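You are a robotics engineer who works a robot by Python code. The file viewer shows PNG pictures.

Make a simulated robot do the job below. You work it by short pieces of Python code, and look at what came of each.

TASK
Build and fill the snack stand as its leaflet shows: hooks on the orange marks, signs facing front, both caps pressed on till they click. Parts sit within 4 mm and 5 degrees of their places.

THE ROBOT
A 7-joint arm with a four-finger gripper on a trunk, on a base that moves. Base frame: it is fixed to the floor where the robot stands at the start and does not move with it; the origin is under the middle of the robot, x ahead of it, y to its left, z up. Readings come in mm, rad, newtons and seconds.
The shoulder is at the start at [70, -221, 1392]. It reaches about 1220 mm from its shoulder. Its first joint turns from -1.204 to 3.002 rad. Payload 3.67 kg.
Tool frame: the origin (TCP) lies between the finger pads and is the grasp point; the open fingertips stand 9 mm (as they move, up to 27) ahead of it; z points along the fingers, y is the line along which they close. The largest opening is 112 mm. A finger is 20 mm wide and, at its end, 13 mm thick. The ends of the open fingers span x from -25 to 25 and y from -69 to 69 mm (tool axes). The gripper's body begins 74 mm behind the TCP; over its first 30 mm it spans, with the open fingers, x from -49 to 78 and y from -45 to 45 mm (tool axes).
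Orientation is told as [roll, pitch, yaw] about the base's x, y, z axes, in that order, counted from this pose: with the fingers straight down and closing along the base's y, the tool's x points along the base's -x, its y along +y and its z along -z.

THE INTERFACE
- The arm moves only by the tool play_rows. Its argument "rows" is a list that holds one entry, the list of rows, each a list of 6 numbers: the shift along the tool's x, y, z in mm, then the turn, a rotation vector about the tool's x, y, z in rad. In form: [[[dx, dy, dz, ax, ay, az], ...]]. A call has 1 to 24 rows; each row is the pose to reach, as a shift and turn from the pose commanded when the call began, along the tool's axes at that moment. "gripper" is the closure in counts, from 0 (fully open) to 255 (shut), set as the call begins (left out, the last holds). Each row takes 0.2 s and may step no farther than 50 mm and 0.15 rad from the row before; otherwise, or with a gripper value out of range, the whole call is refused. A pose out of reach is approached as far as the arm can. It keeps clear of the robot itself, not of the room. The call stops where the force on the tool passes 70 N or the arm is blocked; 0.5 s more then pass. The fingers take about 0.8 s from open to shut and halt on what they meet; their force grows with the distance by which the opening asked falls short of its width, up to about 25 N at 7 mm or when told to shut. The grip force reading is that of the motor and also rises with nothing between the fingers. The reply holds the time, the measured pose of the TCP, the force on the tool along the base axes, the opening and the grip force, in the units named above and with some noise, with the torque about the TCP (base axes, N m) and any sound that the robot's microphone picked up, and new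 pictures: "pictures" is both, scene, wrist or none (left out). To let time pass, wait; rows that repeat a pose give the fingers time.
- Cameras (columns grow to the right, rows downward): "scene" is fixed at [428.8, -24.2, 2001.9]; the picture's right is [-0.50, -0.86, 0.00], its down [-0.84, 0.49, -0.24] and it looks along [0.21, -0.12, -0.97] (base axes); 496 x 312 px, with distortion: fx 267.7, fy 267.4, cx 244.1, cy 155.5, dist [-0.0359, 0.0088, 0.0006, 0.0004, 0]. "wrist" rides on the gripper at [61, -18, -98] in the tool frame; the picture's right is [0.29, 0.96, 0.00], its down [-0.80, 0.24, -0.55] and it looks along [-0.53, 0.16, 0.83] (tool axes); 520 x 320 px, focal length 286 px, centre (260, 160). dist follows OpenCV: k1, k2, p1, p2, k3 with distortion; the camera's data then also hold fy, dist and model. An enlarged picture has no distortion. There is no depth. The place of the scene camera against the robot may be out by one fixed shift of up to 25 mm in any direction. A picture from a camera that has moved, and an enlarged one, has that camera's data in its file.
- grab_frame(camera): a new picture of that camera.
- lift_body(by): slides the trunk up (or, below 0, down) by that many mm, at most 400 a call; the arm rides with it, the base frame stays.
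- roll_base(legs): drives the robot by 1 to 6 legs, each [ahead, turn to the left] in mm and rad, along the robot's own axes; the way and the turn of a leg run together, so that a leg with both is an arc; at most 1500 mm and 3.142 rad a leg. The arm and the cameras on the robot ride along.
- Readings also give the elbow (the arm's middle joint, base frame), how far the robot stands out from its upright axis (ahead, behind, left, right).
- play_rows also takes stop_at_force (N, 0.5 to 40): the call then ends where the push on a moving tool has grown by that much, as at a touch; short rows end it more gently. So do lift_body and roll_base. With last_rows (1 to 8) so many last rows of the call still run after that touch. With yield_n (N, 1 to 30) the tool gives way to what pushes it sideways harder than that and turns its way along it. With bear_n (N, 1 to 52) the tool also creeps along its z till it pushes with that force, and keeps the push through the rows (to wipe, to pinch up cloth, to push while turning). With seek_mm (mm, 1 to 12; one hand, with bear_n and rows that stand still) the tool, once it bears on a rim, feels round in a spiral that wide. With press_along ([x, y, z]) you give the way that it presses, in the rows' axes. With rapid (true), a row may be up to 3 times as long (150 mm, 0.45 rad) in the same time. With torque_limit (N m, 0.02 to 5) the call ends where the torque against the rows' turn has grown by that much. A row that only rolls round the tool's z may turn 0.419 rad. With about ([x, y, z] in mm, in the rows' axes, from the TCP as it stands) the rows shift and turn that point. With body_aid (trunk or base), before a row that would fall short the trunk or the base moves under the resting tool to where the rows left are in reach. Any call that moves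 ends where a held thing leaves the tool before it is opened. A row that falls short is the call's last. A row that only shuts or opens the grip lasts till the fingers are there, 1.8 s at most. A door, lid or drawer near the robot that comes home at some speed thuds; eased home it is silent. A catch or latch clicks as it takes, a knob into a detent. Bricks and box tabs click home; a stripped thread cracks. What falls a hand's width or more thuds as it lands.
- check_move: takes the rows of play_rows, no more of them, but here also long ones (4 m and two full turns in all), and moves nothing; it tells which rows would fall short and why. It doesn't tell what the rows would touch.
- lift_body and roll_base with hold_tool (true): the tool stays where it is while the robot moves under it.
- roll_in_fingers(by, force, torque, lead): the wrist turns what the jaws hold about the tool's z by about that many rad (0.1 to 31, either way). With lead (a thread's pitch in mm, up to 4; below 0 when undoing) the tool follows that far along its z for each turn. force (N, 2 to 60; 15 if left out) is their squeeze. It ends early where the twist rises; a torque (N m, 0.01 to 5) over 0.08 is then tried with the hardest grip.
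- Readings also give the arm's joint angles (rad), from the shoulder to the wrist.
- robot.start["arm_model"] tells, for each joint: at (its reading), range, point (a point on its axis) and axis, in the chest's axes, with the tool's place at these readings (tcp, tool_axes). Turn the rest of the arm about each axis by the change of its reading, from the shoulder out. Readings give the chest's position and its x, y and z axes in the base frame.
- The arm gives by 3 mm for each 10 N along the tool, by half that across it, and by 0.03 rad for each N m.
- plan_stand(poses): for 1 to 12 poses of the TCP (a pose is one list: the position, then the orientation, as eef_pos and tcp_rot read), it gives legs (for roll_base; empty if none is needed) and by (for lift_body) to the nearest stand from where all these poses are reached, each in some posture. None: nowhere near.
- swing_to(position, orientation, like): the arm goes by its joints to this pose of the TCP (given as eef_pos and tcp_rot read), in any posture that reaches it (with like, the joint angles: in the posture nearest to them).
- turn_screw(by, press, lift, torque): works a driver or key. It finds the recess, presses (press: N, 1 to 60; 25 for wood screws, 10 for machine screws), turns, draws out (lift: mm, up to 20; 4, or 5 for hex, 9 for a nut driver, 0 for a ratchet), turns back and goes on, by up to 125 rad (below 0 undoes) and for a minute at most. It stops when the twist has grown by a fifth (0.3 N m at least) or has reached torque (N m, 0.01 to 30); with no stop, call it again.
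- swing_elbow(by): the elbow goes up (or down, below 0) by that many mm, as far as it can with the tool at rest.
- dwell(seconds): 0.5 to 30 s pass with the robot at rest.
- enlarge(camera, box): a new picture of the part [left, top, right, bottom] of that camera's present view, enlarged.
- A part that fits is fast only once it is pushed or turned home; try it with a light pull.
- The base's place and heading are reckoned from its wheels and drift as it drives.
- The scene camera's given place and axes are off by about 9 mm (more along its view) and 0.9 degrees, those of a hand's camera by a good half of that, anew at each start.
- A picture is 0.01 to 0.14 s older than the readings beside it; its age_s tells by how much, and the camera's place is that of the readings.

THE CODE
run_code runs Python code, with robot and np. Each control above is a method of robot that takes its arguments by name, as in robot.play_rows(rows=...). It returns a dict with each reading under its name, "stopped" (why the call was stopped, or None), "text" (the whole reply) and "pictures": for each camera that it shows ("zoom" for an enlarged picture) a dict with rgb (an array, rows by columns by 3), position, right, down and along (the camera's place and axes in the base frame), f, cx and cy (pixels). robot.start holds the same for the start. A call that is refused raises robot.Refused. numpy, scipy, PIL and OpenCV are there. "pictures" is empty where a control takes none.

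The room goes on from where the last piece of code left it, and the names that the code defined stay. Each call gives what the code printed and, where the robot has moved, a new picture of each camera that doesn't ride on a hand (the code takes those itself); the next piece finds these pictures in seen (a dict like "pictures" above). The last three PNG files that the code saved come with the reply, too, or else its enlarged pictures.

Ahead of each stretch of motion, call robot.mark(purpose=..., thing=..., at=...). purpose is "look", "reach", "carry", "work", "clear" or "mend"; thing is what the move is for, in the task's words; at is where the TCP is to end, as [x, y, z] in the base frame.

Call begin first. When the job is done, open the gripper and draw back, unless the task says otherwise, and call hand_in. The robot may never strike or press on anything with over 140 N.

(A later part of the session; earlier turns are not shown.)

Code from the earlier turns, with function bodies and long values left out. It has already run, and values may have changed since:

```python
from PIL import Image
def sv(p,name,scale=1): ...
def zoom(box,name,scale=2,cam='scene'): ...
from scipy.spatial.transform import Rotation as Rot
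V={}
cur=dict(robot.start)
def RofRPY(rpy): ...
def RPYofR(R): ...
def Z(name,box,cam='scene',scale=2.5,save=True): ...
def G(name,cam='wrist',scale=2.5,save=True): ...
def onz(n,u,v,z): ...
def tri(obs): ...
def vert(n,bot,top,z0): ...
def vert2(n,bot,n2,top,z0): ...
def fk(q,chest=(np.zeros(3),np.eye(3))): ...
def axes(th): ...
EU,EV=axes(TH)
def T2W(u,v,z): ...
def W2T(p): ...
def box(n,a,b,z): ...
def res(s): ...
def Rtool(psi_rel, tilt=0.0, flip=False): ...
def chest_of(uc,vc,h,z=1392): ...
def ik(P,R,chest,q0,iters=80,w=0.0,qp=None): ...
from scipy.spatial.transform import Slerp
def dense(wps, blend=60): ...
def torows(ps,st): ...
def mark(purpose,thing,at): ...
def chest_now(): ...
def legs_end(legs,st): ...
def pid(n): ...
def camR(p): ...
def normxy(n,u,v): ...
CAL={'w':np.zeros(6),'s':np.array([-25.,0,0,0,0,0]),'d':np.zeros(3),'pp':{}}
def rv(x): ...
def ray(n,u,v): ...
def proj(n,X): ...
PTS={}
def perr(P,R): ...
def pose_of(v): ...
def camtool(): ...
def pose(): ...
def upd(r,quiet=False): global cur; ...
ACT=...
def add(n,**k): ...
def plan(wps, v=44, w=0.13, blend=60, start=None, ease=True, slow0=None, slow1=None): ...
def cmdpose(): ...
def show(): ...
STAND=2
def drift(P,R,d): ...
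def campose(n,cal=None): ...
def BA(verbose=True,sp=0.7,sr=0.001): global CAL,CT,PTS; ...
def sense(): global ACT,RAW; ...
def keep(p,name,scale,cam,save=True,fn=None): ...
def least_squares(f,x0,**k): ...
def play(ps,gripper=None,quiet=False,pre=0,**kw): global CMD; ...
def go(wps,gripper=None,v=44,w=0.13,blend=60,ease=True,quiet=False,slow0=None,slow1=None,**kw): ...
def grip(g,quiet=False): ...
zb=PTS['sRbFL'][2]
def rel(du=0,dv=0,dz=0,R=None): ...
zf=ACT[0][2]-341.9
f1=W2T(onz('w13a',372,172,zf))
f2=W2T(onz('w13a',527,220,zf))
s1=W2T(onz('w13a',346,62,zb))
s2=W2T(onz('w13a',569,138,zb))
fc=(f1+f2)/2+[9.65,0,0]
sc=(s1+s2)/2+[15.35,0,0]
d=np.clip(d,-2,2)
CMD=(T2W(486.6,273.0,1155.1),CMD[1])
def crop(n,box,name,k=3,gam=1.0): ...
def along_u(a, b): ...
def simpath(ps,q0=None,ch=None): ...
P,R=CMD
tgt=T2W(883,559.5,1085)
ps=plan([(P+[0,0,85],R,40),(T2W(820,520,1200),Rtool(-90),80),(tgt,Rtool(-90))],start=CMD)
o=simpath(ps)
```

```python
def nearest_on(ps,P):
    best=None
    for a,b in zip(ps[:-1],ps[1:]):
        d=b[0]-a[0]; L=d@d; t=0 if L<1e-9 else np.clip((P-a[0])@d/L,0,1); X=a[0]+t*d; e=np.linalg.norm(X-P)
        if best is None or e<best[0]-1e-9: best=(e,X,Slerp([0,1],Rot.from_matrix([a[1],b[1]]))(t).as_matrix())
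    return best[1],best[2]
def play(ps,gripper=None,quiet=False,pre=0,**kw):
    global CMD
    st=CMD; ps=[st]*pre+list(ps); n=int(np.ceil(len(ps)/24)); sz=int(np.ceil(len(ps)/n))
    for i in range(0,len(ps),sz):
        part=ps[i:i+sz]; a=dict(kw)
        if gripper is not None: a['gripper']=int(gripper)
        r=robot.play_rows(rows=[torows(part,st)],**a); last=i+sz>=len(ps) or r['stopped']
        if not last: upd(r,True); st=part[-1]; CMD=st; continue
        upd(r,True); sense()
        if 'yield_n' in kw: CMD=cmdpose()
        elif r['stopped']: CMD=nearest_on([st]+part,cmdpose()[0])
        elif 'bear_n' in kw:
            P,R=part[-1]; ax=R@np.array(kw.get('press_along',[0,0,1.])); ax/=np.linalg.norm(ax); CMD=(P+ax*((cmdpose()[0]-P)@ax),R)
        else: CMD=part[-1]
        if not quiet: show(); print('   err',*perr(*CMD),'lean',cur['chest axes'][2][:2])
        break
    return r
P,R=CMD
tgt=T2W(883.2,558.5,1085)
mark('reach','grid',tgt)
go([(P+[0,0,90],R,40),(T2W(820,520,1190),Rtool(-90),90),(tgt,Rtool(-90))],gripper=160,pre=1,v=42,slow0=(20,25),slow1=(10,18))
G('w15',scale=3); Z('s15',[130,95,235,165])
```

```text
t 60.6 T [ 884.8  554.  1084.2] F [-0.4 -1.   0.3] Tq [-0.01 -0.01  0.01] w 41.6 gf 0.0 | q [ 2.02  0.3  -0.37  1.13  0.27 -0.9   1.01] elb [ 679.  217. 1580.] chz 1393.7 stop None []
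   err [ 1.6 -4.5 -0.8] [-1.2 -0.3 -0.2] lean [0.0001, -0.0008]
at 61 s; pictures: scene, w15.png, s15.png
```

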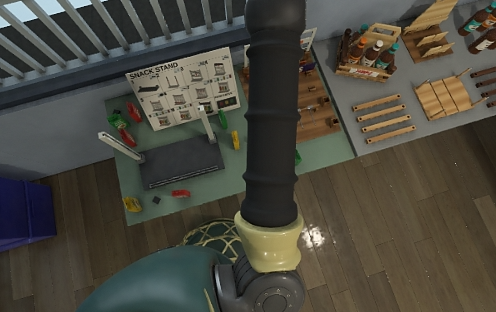

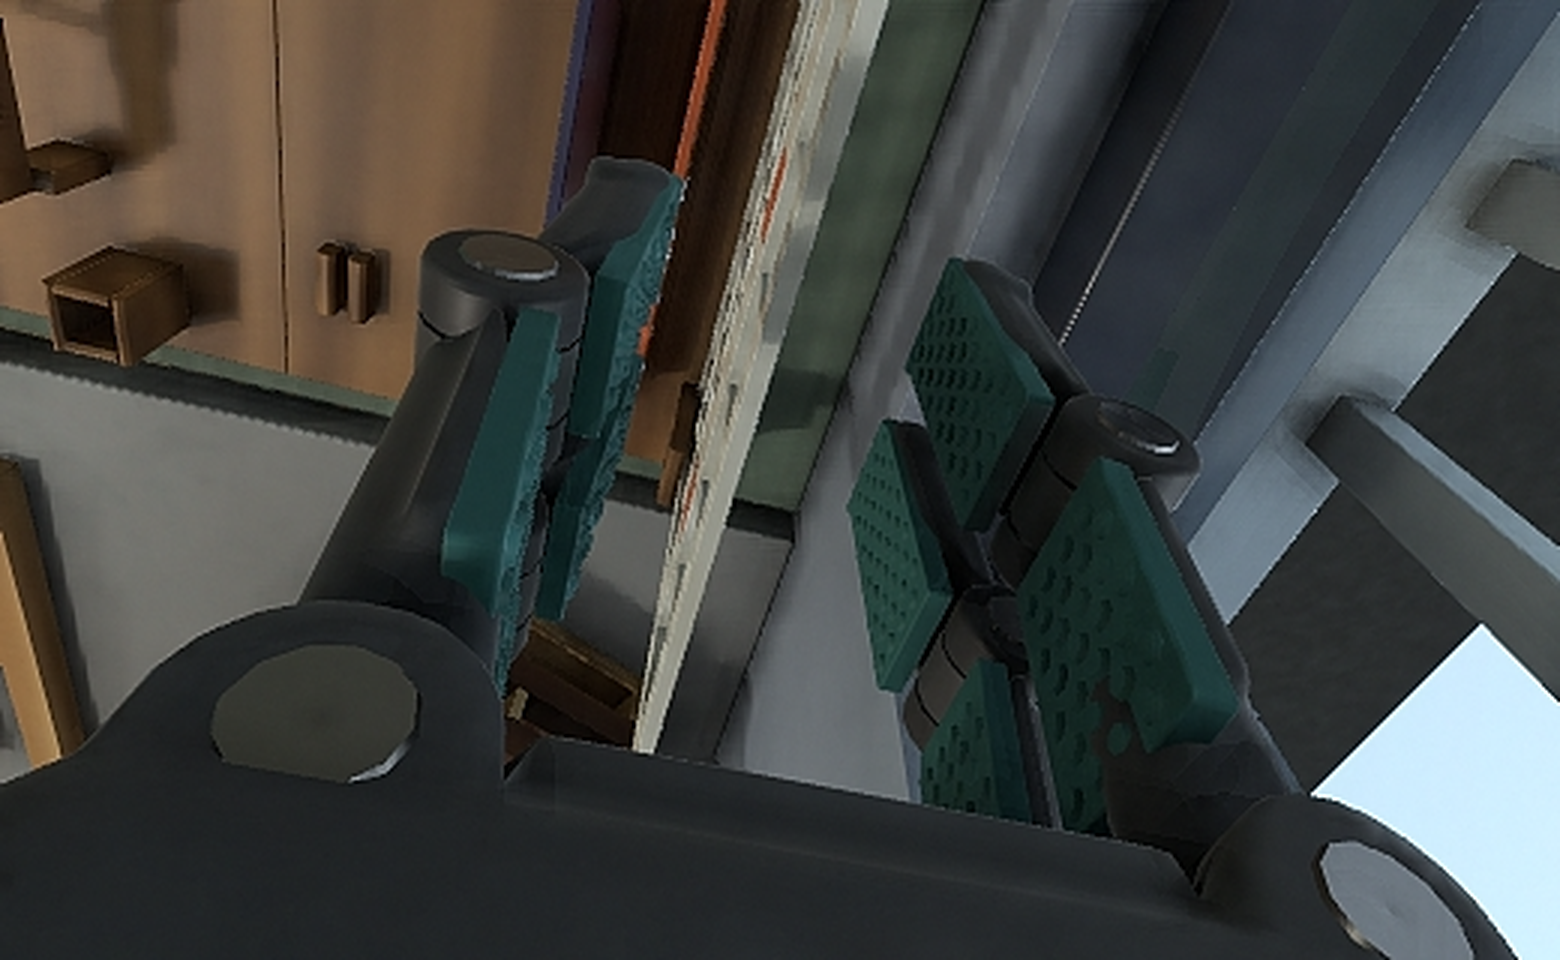

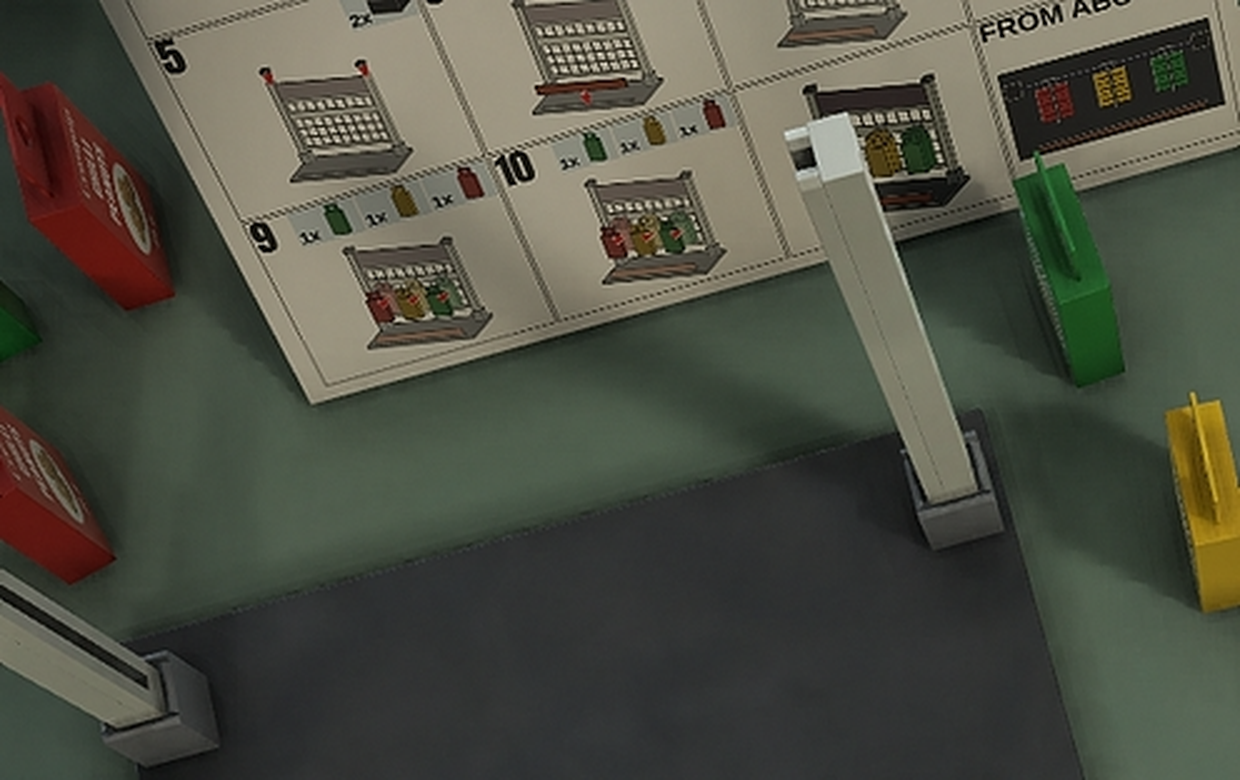

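```python
Z('w15a',[180,0,320,90],'wrist',3); Z('s15L',[85,120,125,150],scale=2); Z('s15R',[183,92,223,122],scale=2)
```

```text
at 61 s; pictures: w15a.png, s15L.png, s15R.png
```

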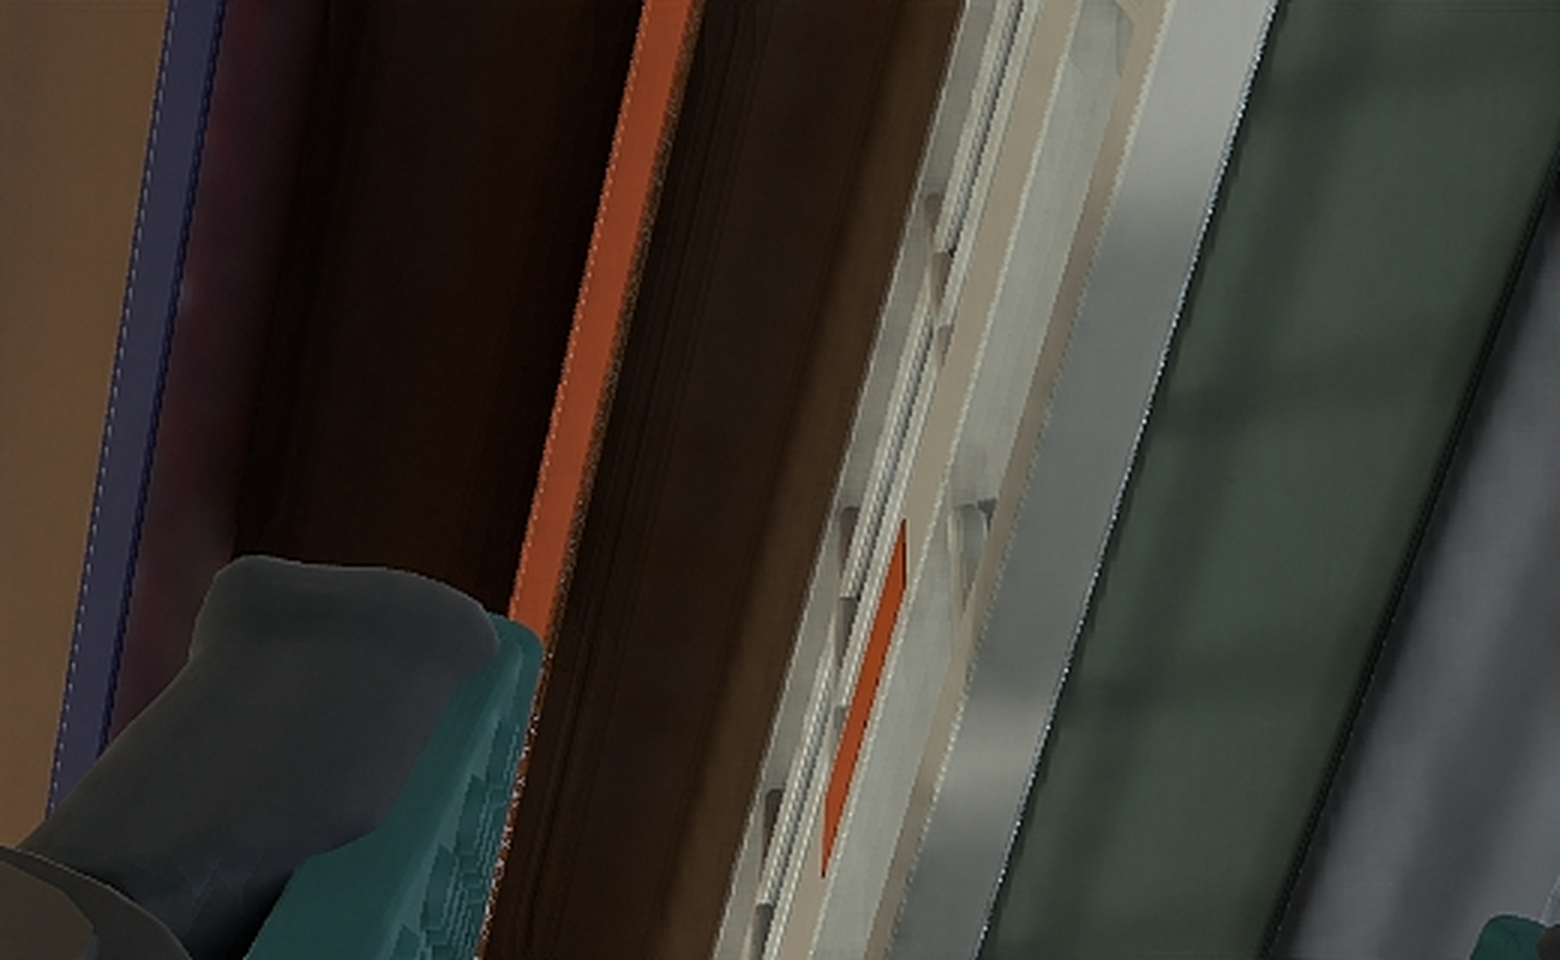

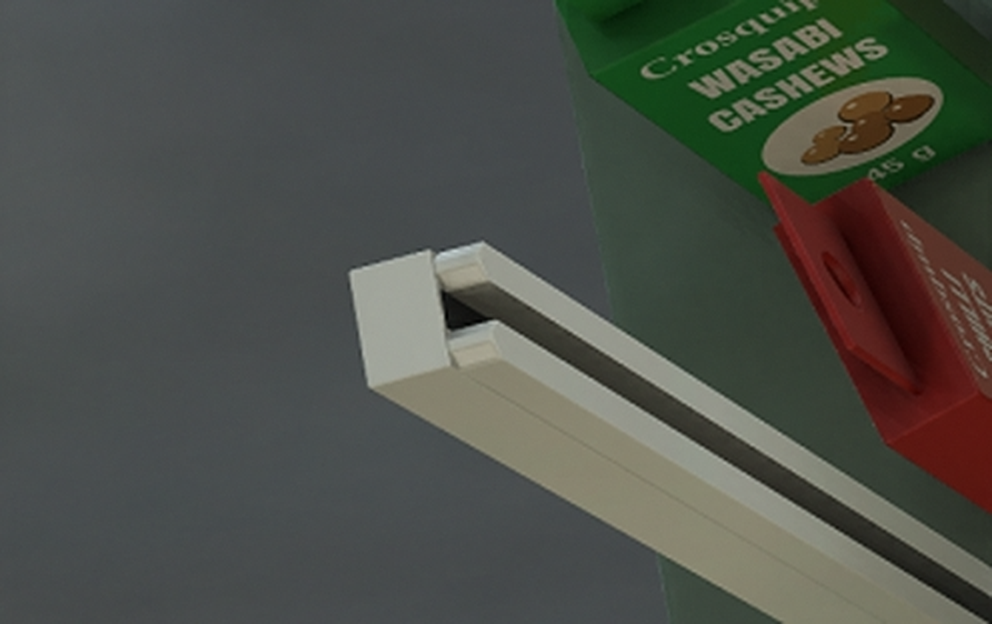

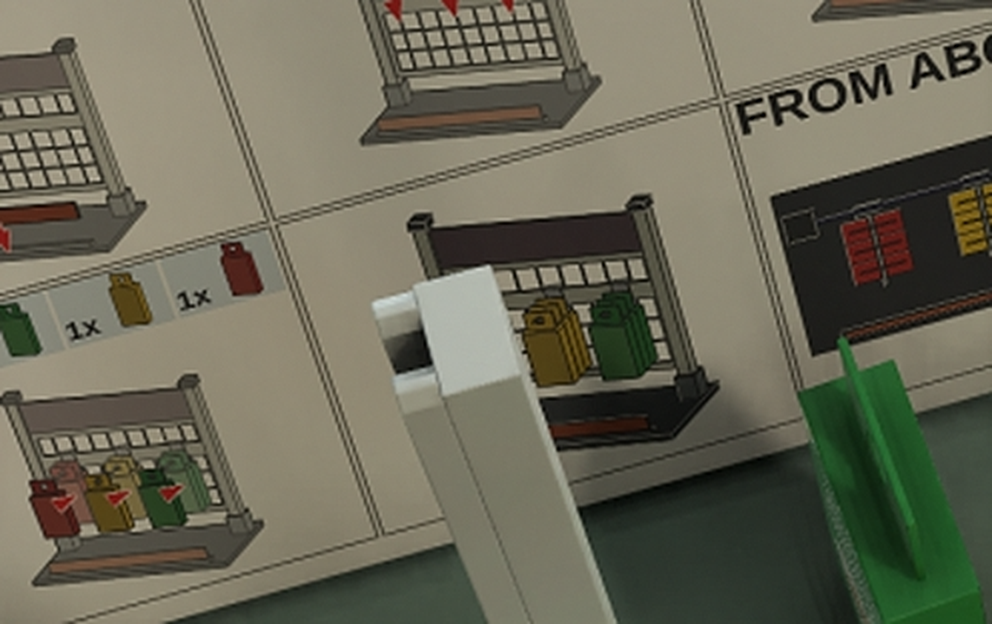

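```python
for p in [(1166,0),(890,960),(1278,0),(980,960)]: print('grid',W2T(onz('w15a',*p,1023.5)))
for p in [(637,745),(655,750)]: print('grid far',W2T(onz('w15',*p,1023.5)))
print('mark',W2T(onz('w15a',906,585,964)),W2T(onz('w15a',823,878,964)),W2T(onz('w15a',904,519,944)),W2T(onz('w15a',825,800,944)))
for p in [(168,0),(55,760),(224,0),(108,740)]: print('hdr',W2T(onz('w15a',*p,873)))
for p in [(642,0),(510,610),(693,0),(545,630)]: print('strip',W2T(onz('w15a',*p,837)))
zp=1172.8
L=[W2T(onz('s15L',*p,zp)) for p in [(349,271),(431,250),(451,366),(369,387)]]; Rr=[W2T(onz('s15R',*p,zp)) for p in [(413,287),(492,265),(521,375),(441,398)]]
print(np.array(L),np.array(Rr))
for k in ('sLbFR','sLbBR','sRbFL','sockRbFR','m2TL','m2BR','gridTR'): print(k,W2T(PTS[k]))
```

```text
grid [ 832.32  553.2  1023.5 ]
grid [ 880.86  553.89 1023.5 ]
grid [ 830.83  558.28 1023.5 ]
grid [ 879.45  558.7  1023.5 ]
grid far [1028.42  554.05 1023.5 ]
grid far [1029.11  559.49 1023.5 ]
mark [874.58 553.4  964.  ] [896.54 553.46 964.  ] [874.42 553.35 944.  ] [896.79 553.38 944.  ]
hdr [864.75 481.56 873.  ]
hdr [936.06 481.14 873.  ]
hdr [863.32 486.42 873.  ]
hdr [932.49 486.07 873.  ]
strip [855.9  521.06 837.  ]
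strip [917.88 521.17 837.  ]
strip [854.45 525.99 837.  ]
strip [918.9  525.39 837.  ]
[[ 145.2   280.12 1172.8 ]
 [ 158.03  279.94 1172.8 ]
 [ 157.95  260.15 1172.8 ]
 [ 145.18  260.35 1172.8 ]] [[ 482.63  278.2  1172.8 ]
 [ 495.66  278.32 1172.8 ]
 [ 495.4   258.71 1172.8 ]
 [ 482.24  258.49 1172.8 ]]
sLbFR [171.48 253.86 812.86]
sLbBR [171.72 284.39 812.79]
sRbFL [470.99 252.73 812.86]
sockRbFR [500.88 252.31 812.83]
m2TL [872.04 555.33 963.6 ]
m2BR [894.2  555.49 944.04]
gridTR [1044.36  557.27 1023.46]
at 61 s; pictures: none, as the robot has not moved
```

```python
mark('reach','grid',T2W(885.5,556,1026))
go([rel(0.7,1.3,-58)],v=25)
print(W2T(ACT[0]))
Z('w16a',[180,0,340,200],'wrist',3)
```

```text
t 62.1 T [ 883.8  558.1 1026.3] F [-0.5 -0.   0. ] Tq [0.03 0.02 0.03] w 41.6 gf 0.0 | q [ 1.94  0.31 -0.34  1.09  0.28 -0.85  1.01] elb [ 684.  226. 1540.] chz 1393.7 stop None []
   err [-0.1 -1.7 -0.7] [-1.  -0.5  1. ] lean [0.0002, -0.0007]
[ 883.81  558.08 1026.31]
at 62 s; pictures: scene, w16a.png
```

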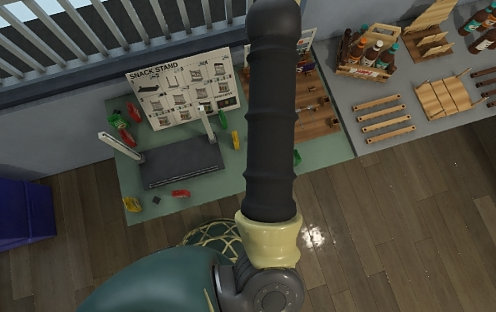

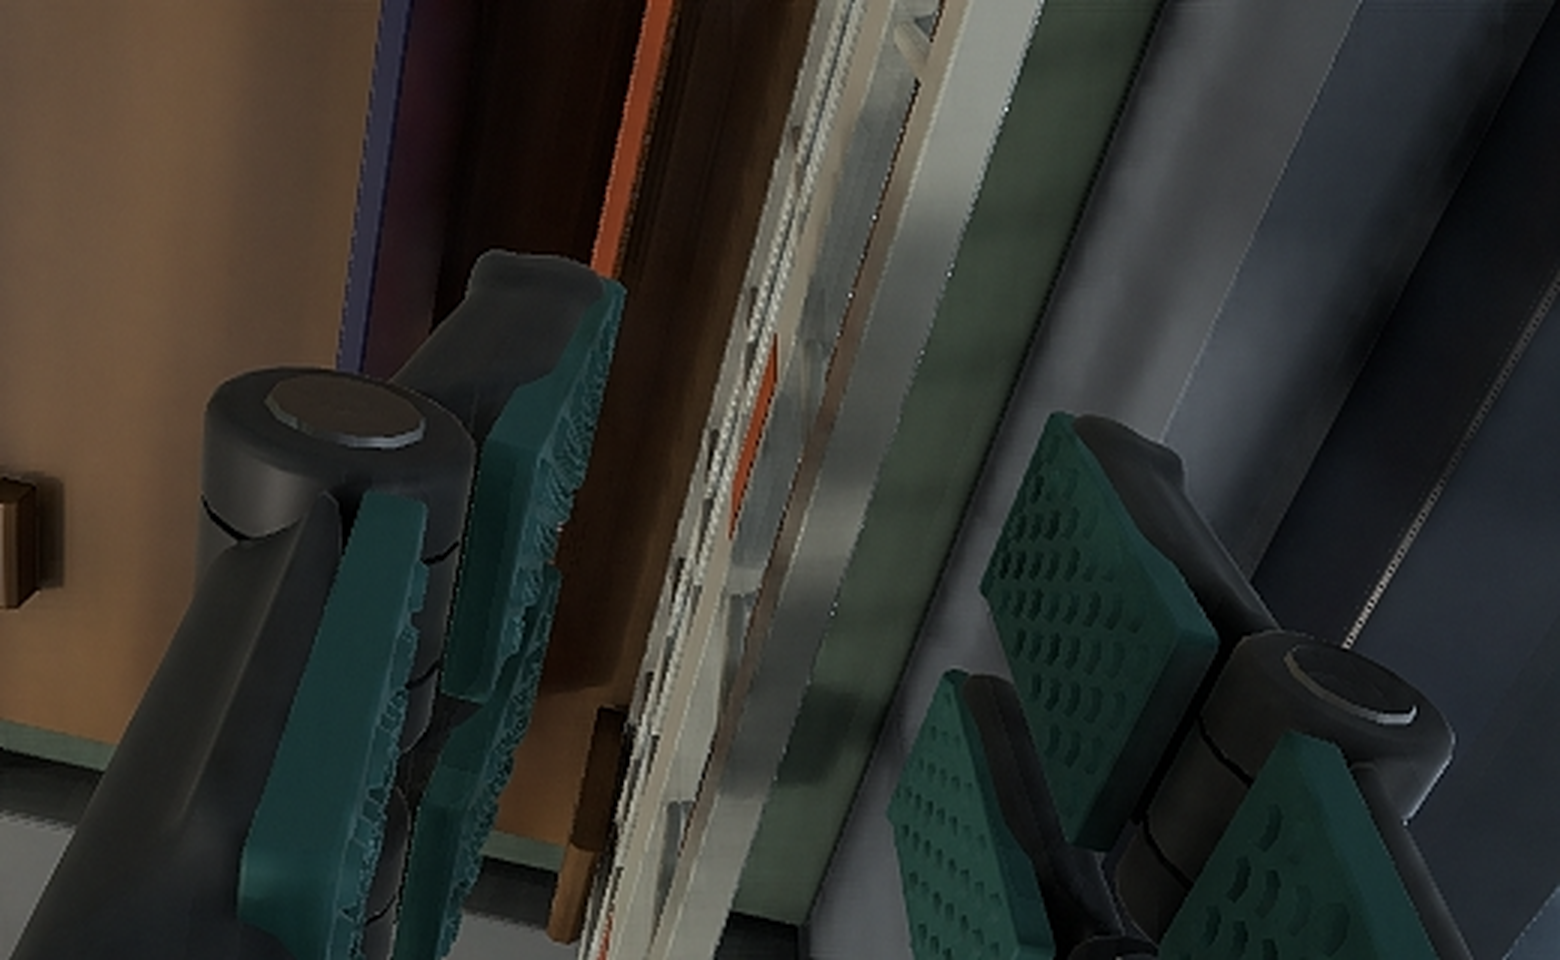

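```python
def intool(X): return ACT[1].T@(np.array(X)-ACT[0])
for p in [(964,0),(662,960),(1044,0),(718,960)]: print('grid',intool(onz('w16a',*p,1023.5)))
print('mark',intool(onz('w16a',776,380,964)),intool(onz('w16a',731,543,964)))
```

```text
grid [56.3  -2.75  2.78]
grid [-33.37  -2.08   2.83]
grid [57.83  2.48  2.78]
grid [-31.76   3.44   2.82]
mark [ 9.5  -2.34 62.31] [-12.85  -1.95  62.32]
at 62 s; pictures: none, as the robot has not moved
```

```python
grip(255)
def segdist(a,b,c,d):
    u=b-a;v=d-c;w=a-c;A=u@u;B=u@v;C=v@v;D=u@w;E=v@w;den=A*C-B*B
    s=np.clip((B*E-C*D)/den,0,1) if den>1e-9 else 0
    t=np.clip((B*s+E)/C,0,1); s=np.clip((B*t-D)/A,0,1)
    return np.linalg.norm(w+s*u-t*v)
def caps(q,ch):
    p,R,pts,ax=fk(q,ch); return [(pts[1],pts[3],75),(pts[3],pts[4],72),(pts[4],pts[5],58),(pts[5],p-R[:,2]*80,55)]
CAMP=campose('s0')[0]
def seeclear(q,ch,X): return min(segdist(CAMP,X,a,b)-r for a,b,r in caps(q,ch))
def swivels(P,R,q0,ch=None,step=0.12,n=25):
    ch=ch or chest_now(); q,e=ik(P,R,ch,q0); out=[q]
    for sg in (1,-1):
        qq=q.copy(); prev=None; lst=[]
        for i in range(n):
            p,Rr,pts,axs=fk(qq,ch); J=np.vstack([np.cross(axs,p-pts).T/300,axs.T]); N=np.linalg.svd(J)[2][-1]
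            if prev is None: N=N*np.sign(np.cross(axs[:3],pts[3]-pts[:3]).T.dot(N[:3])@EU)*sg
            elif N@prev<0: N=-N
            prev=N; qq,e=ik(P,R,ch,qq+N*step/np.abs(N).max(),iters=10)
            if e>2e-3: break
            lst.append(qq.copy())
        out=out+lst if sg==1 else lst[::-1]+out
    return out
ch=chest_now()
Pins=T2W(318.5,269.3,1415); Rins=Rtool(-90.3)
ps=plan([(CMD[0]+[0,0,150],CMD[1],60),(T2W(760,380,1420),Rins,120),(Pins,Rins)],start=CMD); o=simpath(ps); print(o[-1][0],o[-1][2])
for q in swivels(Pins,Rins,o[-1][0])[::2]:
    print(q,W2T(fk(q,ch)[2][3]).round(),[round(seeclear(q,ch,X)) for X in (T2W(158,270,1175),T2W(482,268,1175))])
```

```text
t 63.6 T [ 883.7  557.  1026.8] F [ 1.8 -0.4  1.4] Tq [0.   0.07 0.07] w 4.3 gf 23.4 | q [ 1.94  0.32 -0.34  1.09  0.28 -0.86  1.01] elb [ 684.  226. 1540.] chz 1393.7 stop None ['mean force: [-0.03, -0.09, 0.26]']
   err [-0.2 -2.8 -0.2] [-1.9  0.9  2.9] lean [0.0, -0.0007]
[ 2.97 -0.39  0.11  1.98  0.44 -1.01  1.55] 0.07784816597458895
[ 2.97 -0.31  0.17  1.98  0.34 -0.98  1.65] [ 360. -134. 1873.] [23, 91]
at 64 s; pictures: scene
```

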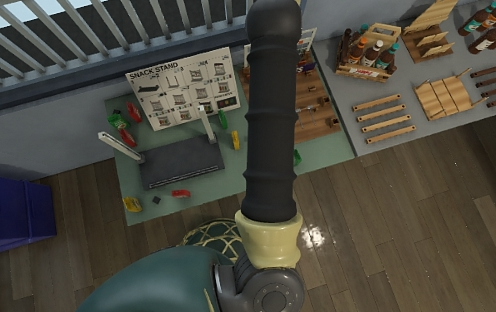

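```python
def fam(P,R,seed,ch=None): 
    ch=ch or chest_now()
    for q in swivels(P,R,seed,ch,step=0.15,n=20):
        yield q,W2T(fk(q,ch)[2][3])
for q,e in fam(Pins,Rins,[2.5,0.8,0.9,2.0,-0.9,-1.3,2.6]):
    print(q,e.round(),[round(seeclear(q,ch,X)) for X in (T2W(158,270,1175),T2W(482,268,1175),T2W(320,270,1400))])
print()
for q,e in fam(CMD[0]+[0,0,100],CMD[1],cur['joint angles']): print(q,e.round())
```

```text
[ 2.97 -0.19  0.26  1.98  0.17 -0.95  1.8 ] [ 418. -129. 1888.] [-13, 37, 1]
[ 2.93 -0.09  0.33  1.98  0.02 -0.93  1.95] [ 467. -111. 1892.] [-54, -15, -35]
[ 2.9   0.01  0.41  1.98 -0.13 -0.94  2.09] [ 515.  -90. 1890.] [-43, -62, -64]
[ 2.85  0.11  0.49  1.98 -0.28 -0.96  2.23] [ 563.  -66. 1881.] [6, -36, -19]
[ 2.79  0.21  0.59  1.98 -0.44 -1.01  2.37] [ 612.  -38. 1864.] [55, 7, 1]
[ 2.7   0.32  0.71  1.98 -0.59 -1.08  2.52] [ 661.   -4. 1836.] [88, 44, 1]
[ 2.6   0.42  0.85  1.98 -0.73 -1.17  2.65] [ 705.   32. 1797.] [88, 73, 1]
[ 2.49  0.49  0.99  1.98 -0.85 -1.27  2.75] [ 738.   65. 1756.] [88, 93, 1]
[ 2.36  0.55  1.15  1.98 -0.95 -1.37  2.84] [ 762.   96. 1709.] [88, 100, 1]
[ 2.23  0.59  1.3   1.98 -1.03 -1.48  2.91] [ 777.  124. 1663.] [88, 105, 1]
[ 2.1   0.61  1.45  1.98 -1.1  -1.58  2.96] [ 784.  149. 1617.] [88, 107, 1]

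[ 1.09  0.1  -2.38  1.13  2.45 -1.99  0.8 ] [ 587.  222. 1177.]
[ 1.14  0.04 -2.25  1.13  2.3  -1.94  0.73] [ 562.  235. 1200.]
[ 1.21 -0.   -2.12  1.13  2.15 -1.86  0.67] [ 539.  246. 1228.]
[ 1.29 -0.04 -1.97  1.13  2.   -1.78  0.63] [ 520.  256. 1262.]
[ 1.37 -0.07 -1.82  1.13  1.85 -1.69  0.59] [ 507.  264. 1299.]
[ 1.46 -0.09 -1.67  1.13  1.71 -1.6   0.57] [ 500.  269. 1337.]
[ 1.54 -0.09 -1.52  1.13  1.58 -1.51  0.57] [ 499.  272. 1377.]
[ 1.63 -0.08 -1.37  1.13  1.44 -1.42  0.57] [ 504.  272. 1416.]
[ 1.71 -0.05 -1.22  1.13  1.29 -1.33  0.59] [ 515.  269. 1455.]
[ 1.79 -0.02 -1.08  1.13  1.14 -1.24  0.63] [ 531.  264. 1490.]
[ 1.86  0.02 -0.94  1.13  1.   -1.16  0.67] [ 552.  257. 1521.]
[ 1.92  0.07 -0.82  1.13  0.85 -1.1   0.73] [ 574.  248. 1546.]
[ 1.97  0.13 -0.7   1.13  0.7  -1.04  0.79] [ 599.  239. 1566.]
[ 2.01  0.18 -0.59  1.13  0.55 -1.    0.86] [ 624.  229. 1582.]
[ 2.05  0.24 -0.49  1.13  0.41 -0.97  0.94] [ 650.  218. 1594.]
[ 2.07  0.29 -0.39  1.13  0.26 -0.94  1.02] [ 676.  207. 1602.]
[ 2.1   0.35 -0.3   1.13  0.11 -0.93  1.1 ] [ 703.  196. 1606.]
[ 2.11  0.41 -0.2   1.13 -0.04 -0.93  1.18] [ 729.  184. 1607.]
[ 2.12  0.48 -0.1   1.13 -0.19 -0.94  1.27] [ 755.  173. 1604.]
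[ 2.13  0.54  0.    1.13 -0.34 -0.95  1.35] [ 780.  161. 1598.]
[ 2.12  0.6   0.11  1.13 -0.49 -0.98  1.42] [ 806.  150. 1588.]
[ 2.11  0.67  0.23  1.13 -0.64 -1.02  1.5 ] [ 831.  138. 1574.]
[ 2.08  0.74  0.37  1.13 -0.78 -1.07  1.56] [ 855.  126. 1556.]
[ 2.04  0.8   0.52  1.13 -0.93 -1.13  1.62] [ 877.  115. 1534.]
[ 1.98  0.86  0.67  1.13 -1.05 -1.19  1.66] [ 895.  106. 1510.]
[ 1.91  0.9   0.82  1.13 -1.16 -1.25  1.7 ] [ 908.   99. 1486.]
[ 1.84  0.94  0.98  1.13 -1.26 -1.31  1.72] [ 918.   93. 1463.]
[ 1.76  0.96  1.13  1.13 -1.35 -1.36  1.73] [ 926.   89. 1440.]
[ 1.68  0.98  1.28  1.13 -1.43 -1.41  1.74] [ 930.   86. 1418.]
[ 1.6   0.99  1.43  1.13 -1.51 -1.47  1.75] [ 933.   83. 1396.]
[ 1.51  1.    1.58  1.13 -1.58 -1.52  1.75] [ 934.   82. 1375.]
[ 1.42  0.99  1.73  1.13 -1.66 -1.57  1.75] [ 933.   81. 1353.]
[ 1.34  0.98  1.88  1.13 -1.73 -1.62  1.74] [ 930.   81. 1332.]
[ 1.26  0.96  2.03  1.13 -1.82 -1.67  1.73] [ 925.   82. 1309.]
[ 1.18  0.94  2.18  1.13 -1.9  -1.72  1.72] [ 918.   84. 1287.]
[ 1.11  0.9   2.32  1.13 -1.99 -1.78  1.69] [ 908.   87. 1263.]
at 64 s; pictures: none, as the robot has not moved
```

```python
def simswing(q0,q1,n=11,pts_tool=((161,0,223),(-161,0,223))):
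    for s in np.linspace(0,1,n):
        p,R,pts,ax=fk(q0+(q1-q0)*s,ch); print(round(s,1),W2T(p).round(),'tilt %.0f'%np.degrees(np.arccos(-R[2,2])),[W2T(p+R@np.array(x)).round().tolist() for x in pts_tool],W2T(pts[3]).round())
ps=plan([(CMD[0]+[0,0,120],CMD[1],50),(T2W(850,470,1290),Rins)],start=CMD); o=simpath(ps); qa=o[-1][0]; print(qa)
for Pm in (T2W(318.5,269.3,1450),T2W(600,300,1450)):
    qb,e=ik(Pm,Rins,ch,[2.6,0.42,0.85,1.98,-0.73,-1.17,2.65]); print(qb,e); simswing(qa,qb)
```

```text
[ 2.42  0.19 -0.48  1.46  0.22 -0.97  1.01]
[ 2.63  0.42  0.87  1.95 -0.7  -1.23  2.63] 4.484301754874095e-06
code55:4: RuntimeWarning: invalid value encountered in arccos
  p,R,pts,ax=fk(q0+(q1-q0)*s,ch); print(round(s,1),W2T(p).round(),'tilt %.0f'%np.degrees(np.arccos(-R[2,2])),[W2T(p+R@np.array(x)).round().tolist() for x in pts_tool],W2T(pts[3]).round())
0.0 [ 850.  470. 1290.] tilt nan [[689.0, 471.0, 1067.0], [1011.0, 469.0, 1067.0]] [ 632.  115. 1753.]
0.1 [ 782.  464. 1272.] tilt 5 [[606.0, 455.0, 1060.0], [928.0, 444.0, 1039.0]] [ 640.  109. 1758.]
0.2 [ 714.  454. 1264.] tilt 10 [[529.0, 436.0, 1062.0], [848.0, 418.0, 1027.0]] [ 647.  101. 1763.]
0.3 [ 648.  441. 1266.] tilt 13 [[458.0, 413.0, 1069.0], [776.0, 391.0, 1028.0]] [ 654.   93. 1768.]
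0.4 [ 585.  424. 1276.] tilt 15 [[394.0, 387.0, 1082.0], [713.0, 366.0, 1040.0]] [ 661.   85. 1773.]
0.5 [ 527.  405. 1294.] tilt 16 [[338.0, 361.0, 1099.0], [657.0, 343.0, 1060.0]] [ 668.   76. 1778.]
0.6 [ 474.  382. 1317.] tilt 15 [[290.0, 335.0, 1118.0], [610.0, 322.0, 1086.0]] [ 676.   66. 1784.]
0.7 [ 427.  357. 1346.] tilt 13 [[249.0, 312.0, 1140.0], [571.0, 305.0, 1117.0]] [ 683.   55. 1789.]
0.8 [ 385.  330. 1378.] tilt 10 [[215.0, 293.0, 1165.0], [536.0, 290.0, 1152.0]] [ 691.   44. 1795.]
0.9 [ 349.  300. 1413.] tilt 6 [[185.0, 279.0, 1193.0], [507.0, 278.0, 1188.0]] [ 699.   32. 1800.]
1.0 [ 319.  269. 1450.] tilt nan [[158.0, 270.0, 1227.0], [480.0, 268.0, 1227.0]] [ 708.   20. 1804.]
[ 2.76  0.85  0.62  1.96 -0.92 -1.43  2.32] 3.35793668440693e-06
0.0 [ 850.  470. 1290.] tilt nan [[689.0, 471.0, 1067.0], [1011.0, 469.0, 1067.0]] [ 632.  115. 1753.]
0.1 [ 814.  446. 1272.] tilt 7 [[635.0, 434.0, 1063.0], [956.0, 422.0, 1037.0]] [ 662.  100. 1758.]
0.2 [ 777.  424. 1264.] tilt 12 [[586.0, 399.0, 1067.0], [904.0, 380.0, 1024.0]] [ 692.   84. 1761.]
0.3 [ 740.  403. 1265.] tilt 16 [[542.0, 366.0, 1078.0], [858.0, 345.0, 1024.0]] [ 721.   67. 1763.]
0.4 [ 706.  385. 1275.] tilt 19 [[505.0, 337.0, 1094.0], [821.0, 317.0, 1034.0]] [ 750.   49. 1762.]
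0.5 [ 676.  368. 1292.] tilt 20 [[476.0, 311.0, 1111.0], [793.0, 297.0, 1053.0]] [ 777.   30. 1760.]
0.6 [ 651.  352. 1315.] tilt 19 [[456.0, 292.0, 1131.0], [774.0, 285.0, 1078.0]] [ 804.   10. 1755.]
0.7 [ 631.  338. 1343.] tilt 17 [[443.0, 280.0, 1150.0], [762.0, 281.0, 1108.0]] [ 830.  -10. 1748.]
0.8 [ 616.  325. 1375.] tilt 13 [[437.0, 277.0, 1172.0], [757.0, 283.0, 1143.0]] [ 855.  -31. 1739.]
0.9 [ 605.  313. 1411.] tilt 7 [[436.0, 284.0, 1196.0], [757.0, 289.0, 1183.0]] [ 879.  -52. 1728.]
1.0 [ 600.  300. 1450.] tilt nan [[439.0, 301.0, 1227.0], [761.0, 299.0, 1227.0]] [ 902.  -72. 1715.]
at 64 s; pictures: none, as the robot has not moved
```

```python
Pa=T2W(884,545,1125); qa=simpath(plan([(Pa,Rins)],start=CMD))[-1][0]
for Pm in (T2W(860,430,1400),T2W(800,400,1430)):
    qn=simpath(plan([(Pm,Rins)],start=(Pa,Rins)),qa)[-1][0]
    for q in swivels(Pm,Rins,qn,ch,step=0.15,n=12)[::2]:
        if q[2]<-0.2: continue
        o=simpath(plan([(T2W(500,280,1440),Rins),(Pins,Rins)],start=(Pm,Rins)),q); qf=o[-1][0]
        tl=[];lo=[];bk=[]
        for s_ in np.linspace(0,1,11):
            p,R,pts,ax=fk(qa+(q-qa)*s_,ch); tl.append(np.degrees(np.arccos(min(1,-R[2,2])))); c=[W2T(p+R@np.array(x)) for x in ((161,0,223),(-161,0,223))]; lo.append(min(c[0][2],c[1][2])); bk.append(c[0][0])
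        print(q,W2T(fk(q,ch)[2][3]).round(),'tilt %.0f low %.0f left %.0f'%(max(tl),min(lo),min(bk)),'->',qf,[round(seeclear(qf,ch,X)) for X in (T2W(158,270,1175),T2W(482,268,1175))])
    print()
```

```text
[ 2.7   0.5  -0.15  1.48 -0.41 -1.15  1.42] [ 777.  -14. 1789.] tilt 3 low 902 left 698 -> [ 2.92 -0.05  0.36  1.98 -0.04 -0.93  2.  ] [-72, -34]
[ 2.71  0.7   0.08  1.48 -0.71 -1.26  1.62] [ 856.  -36. 1742.] tilt 6 low 902 left 688 -> [ 2.82  0.16  0.54  1.98 -0.36 -0.98  2.3 ] [30, -15]
[ 2.65  0.91  0.38  1.48 -0.98 -1.43  1.77] [ 925.  -45. 1668.] tilt 12 low 902 left 657 -> [ 2.67  0.36  0.76  1.98 -0.65 -1.11  2.57] [88, 55]
[ 2.5   1.05  0.68  1.48 -1.16 -1.58  1.86] [ 961.  -40. 1601.] tilt 18 low 890 left 614 -> [ 2.5   0.48  0.97  1.98 -0.83 -1.25  2.74] [88, 91]
[ 2.31  1.13  0.99  1.48 -1.28 -1.7   1.9 ] [ 978.  -31. 1549.] tilt 23 low 861 left 565 -> [ 2.33  0.56  1.18  1.98 -0.97 -1.4   2.85] [88, 102]

[ 2.8   0.44 -0.14  1.61 -0.4  -1.14  1.5 ] [ 750.  -47. 1822.] tilt 3 low 902 left 639 -> [ 2.92 -0.05  0.36  1.98 -0.04 -0.93  2.01] [-70, -36]
[ 2.8   0.66  0.09  1.61 -0.69 -1.26  1.71] [ 840.  -65. 1771.] tilt 7 low 902 left 637 -> [ 2.82  0.16  0.54  1.98 -0.36 -0.99  2.3 ] [32, -13]
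[ 2.73  0.89  0.39  1.61 -0.96 -1.45  1.89] [ 919.  -65. 1690.] tilt 14 low 902 left 615 -> [ 2.67  0.36  0.76  1.98 -0.65 -1.11  2.57] [88, 56]
[ 2.57  1.04  0.7   1.61 -1.13 -1.61  1.98] [ 959.  -53. 1618.] tilt 20 low 890 left 574 -> [ 2.51  0.48  0.96  1.98 -0.83 -1.25  2.73] [88, 90]
[ 2.38  1.12  1.    1.61 -1.24 -1.73  2.03] [ 977.  -39. 1563.] tilt 25 low 862 left 529 -> [ 2.34  0.56  1.17  1.98 -0.96 -1.39  2.85] [88, 101]
at 64 s; pictures: none, as the robot has not moved
```

```python
mark('carry','grid',Pins)
go([rel(0,-1,100),(T2W(884,520,1290),Rins)],v=42,slow0=(60,22))
Pm=T2W(860,400,1430)
qa=np.array(cur['joint angles']); qb,e=ik(Pm,Rins,chest_now(),[2.70,0.88,0.33,1.52,-0.92,-1.41,1.78]); print(qb,e); simswing(qa,qb,6)
o=simpath(plan([(T2W(500,280,1440),Rins),(Pins,Rins)],start=(Pm,Rins)),qb); qf=o[-1][0]; print(qf,[round(seeclear(qf,ch,X)) for X in (T2W(158,270,1175),T2W(482,268,1175))])
G('w17',scale=2)
```

```text
t 66.1 T [ 882.6  517.5 1289.3] F [ 1.2 -0.5 -3.5] Tq [-0.01  0.02  0.  ] w 4.3 gf 23.4 | q [ 2.32  0.24 -0.47  1.25  0.22 -1.07  1.01] elb [ 658.  144. 1714.] chz 1393.7 stop None []
   err [-1.4 -2.5 -0.7] [-1.8  1.4  5.5] lean [0.0002, -0.0008]
[ 2.76  0.9   0.3   1.53 -0.95 -1.45  1.77] 5.013084065567236e-06
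0.0 [ 880.  520. 1288.] tilt 0 [[718.0, 519.0, 1066.0], [1040.0, 520.0, 1065.0]] [ 656.  146. 1711.]
0.2 [ 873.  479. 1290.] tilt 7 [[694.0, 462.0, 1081.0], [1015.0, 454.0, 1056.0]] [ 717.  107. 1727.]
0.4 [ 862.  448. 1305.] tilt 11 [[676.0, 419.0, 1105.0], [995.0, 411.0, 1068.0]] [ 775.   63. 1733.]
0.6 [ 854.  426. 1334.] tilt 11 [[669.0, 392.0, 1133.0], [989.0, 390.0, 1097.0]] [ 830.   16. 1729.]
0.8 [ 853.  412. 1376.] tilt 7 [[677.0, 386.0, 1166.0], [998.0, 389.0, 1144.0]] [ 880.  -31. 1714.]
1.0 [ 860.  400. 1430.] tilt nan [[699.0, 401.0, 1207.0], [1021.0, 399.0, 1207.0]] [ 925.  -76. 1688.]
[ 2.7   0.33  0.72  1.98 -0.6  -1.09  2.53] [88, 46]
at 66 s; pictures: scene, w17.png
```

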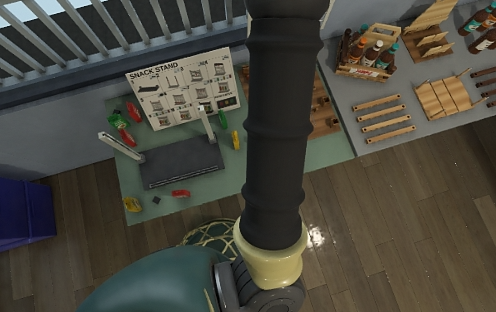

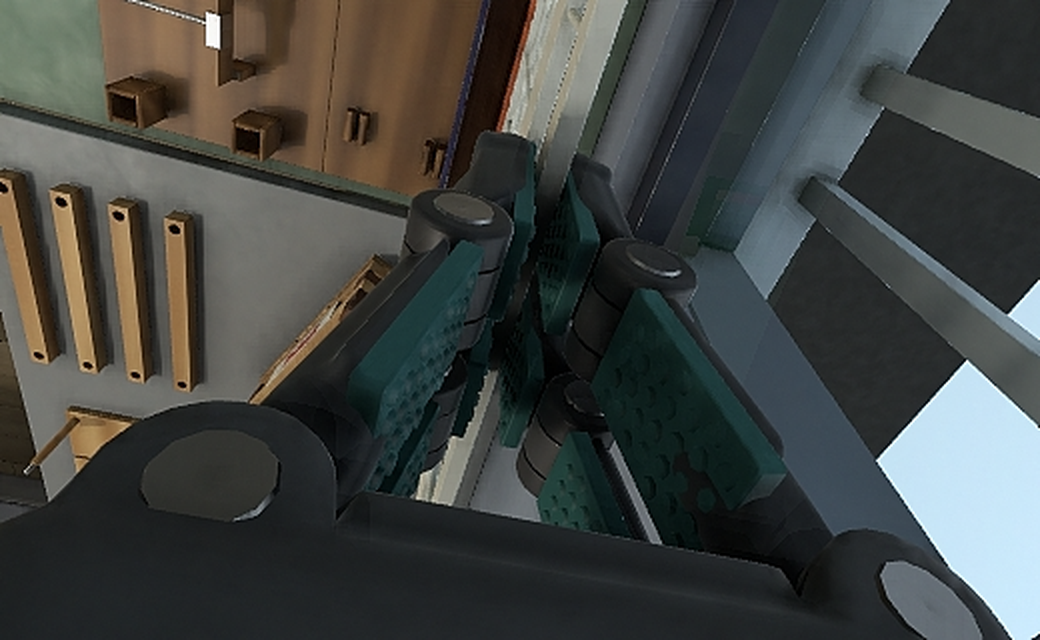

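```python
def undrift(P,R):
    d=CAL['d'].get(STAND)
    if d is None: return P,R
    Rz=rv([0,0,d[2]]); c=np.array([600,-300,0]); return Rz.T@(P-c-[d[0],d[1],0])+c,Rz.T@R
def swing(P,R,like):
    global CMD
    p,r=undrift(P,R); upd(robot.swing_to(position=[float(x) for x in p],orientation=[float(x) for x in RPYofR(r)],like=[float(x) for x in like]))
    CMD=(P,R); print('   err',*perr(*CMD),'lean',cur['chest axes'][2][:2])
swing(Pm,Rins,qb)
ps=plan([(T2W(480,275,1438),Rins),(Pins,Rins)],start=CMD,slow1=(10,18))
o=simpath(ps); print(o[-1][0],o[-1][2])
if o[-1][2]<1e-3 and cur['gripper_width']>3: play(ps)
Z('s18L',[70,100,130,150],scale=2.5); Z('s18R',[175,80,235,130],scale=2.5)
```

```text
t 69.9 T [ 861.6  398.3 1435.4] F [ 0.5 -0.1 -4. ] Tq [ 0.01  0.   -0.01] w 4.3 gf 23.0 | q [ 2.78  0.84  0.23  1.53 -0.88 -1.41  1.74] elb [ 906.  -72. 1710.] chz 1393.8 stop None []
   err [ 1.6 -1.7  5.4] [ 0.9  1.2 -2.8] lean [0.0002, -0.0008]
[ 2.73  0.28  0.67  1.98 -0.54 -1.06  2.47] 7.705382387167446e-08
t 74.2 T [ 320.   269.1 1420.3] F [-0.5  0.2 -4.1] Tq [-0.04  0.02 -0.01] w 4.3 gf 23.1 | q [ 2.74  0.28  0.66  1.97 -0.53 -1.06  2.46] elb [ 642.  -22. 1848.] chz 1394.2 stop None []
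   err [ 1.5 -0.2  5.3] [ 0.4  1.7 -3.2] lean [0.0004, -0.0005]
at 74 s; pictures: scene, s18L.png, s18R.png
```

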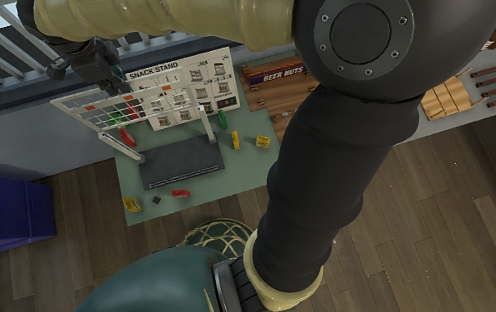

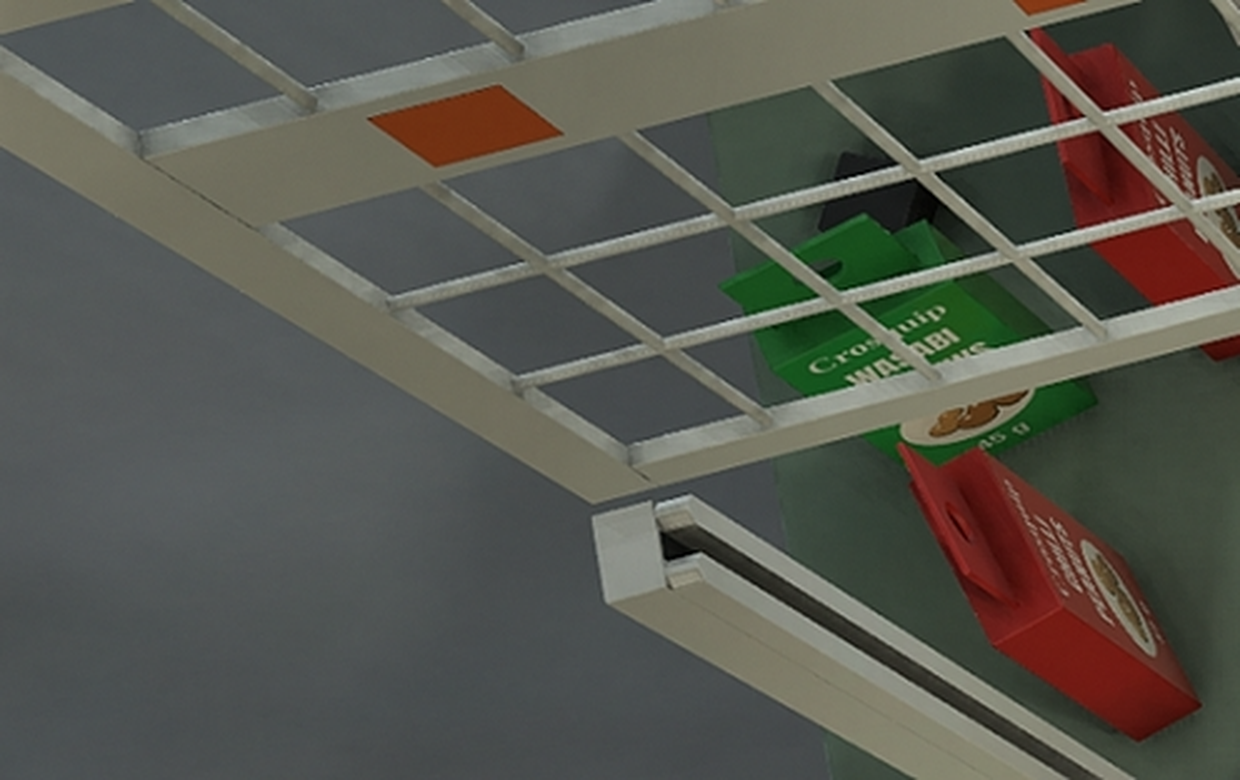

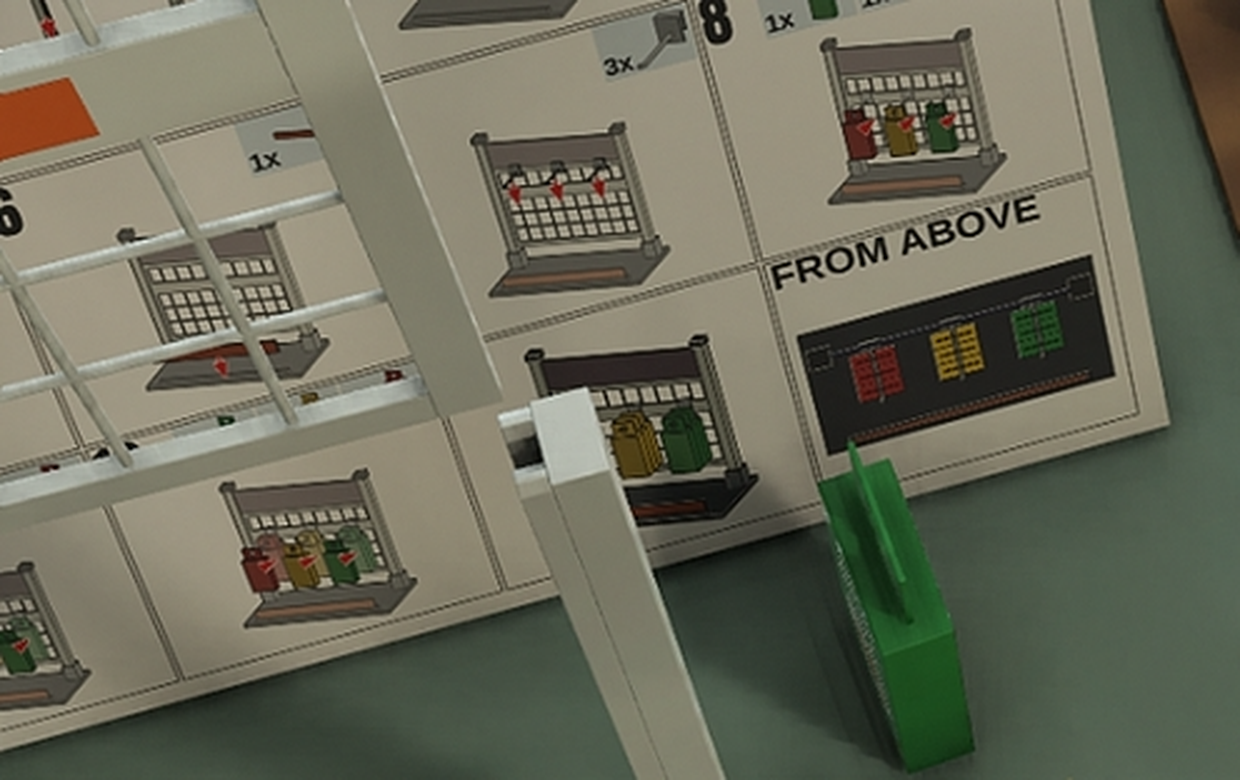

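```python
zg=ACT[0][2]-223.5
for z in (zg-3,zg,zg+3): 
    a=W2T(onz('s18L',593,504,z)); b=W2T(onz('s18R',501,401,z)); print(a,b,b[0]-a[0])
L=[W2T(onz('s18L',*p,zp)) for p in [(592,517),(651,502),(666,586),(607,602)]]; Rr=[W2T(onz('s18R',*p,zp)) for p in [(530,402),(588,388),(609,469),(551,484)]]
print(np.array(L),np.array(Rr))
for x in (159.3,-162.7): print(W2T(ACT[0]+ACT[1]@[x,-2.5,223.5]))
```

```text
[ 155.6   272.22 1193.8 ] [ 478.2  270.1 1193.8] 322.6020373363569
[ 156.97  270.75 1196.8 ] [ 478.36  268.64 1196.8 ] 321.38387530837696
[ 158.34  269.28 1199.8 ] [ 478.51  267.19 1199.8 ] 320.1657132803972
[[ 145.35  279.69 1172.8 ]
 [ 157.71  279.49 1172.8 ]
 [ 157.74  260.29 1172.8 ]
 [ 145.41  260.29 1172.8 ]] [[ 483.01  278.35 1172.8 ]
 [ 495.66  277.98 1172.8 ]
 [ 495.33  258.73 1172.8 ]
 [ 482.68  258.89 1172.8 ]]
[ 160.29  268.04 1197.06]
[ 482.27  265.34 1196.53]
at 74 s; pictures: none, as the robot has not moved
```

```python
Z('s18TL',[35,80,95,120],scale=2); Z('s18TR',[150,50,210,90],scale=2); Z('w18a',[215,0,345,90],'wrist',3)
```

```text
at 74 s; pictures: s18TL.png, s18TR.png, w18a.png
```

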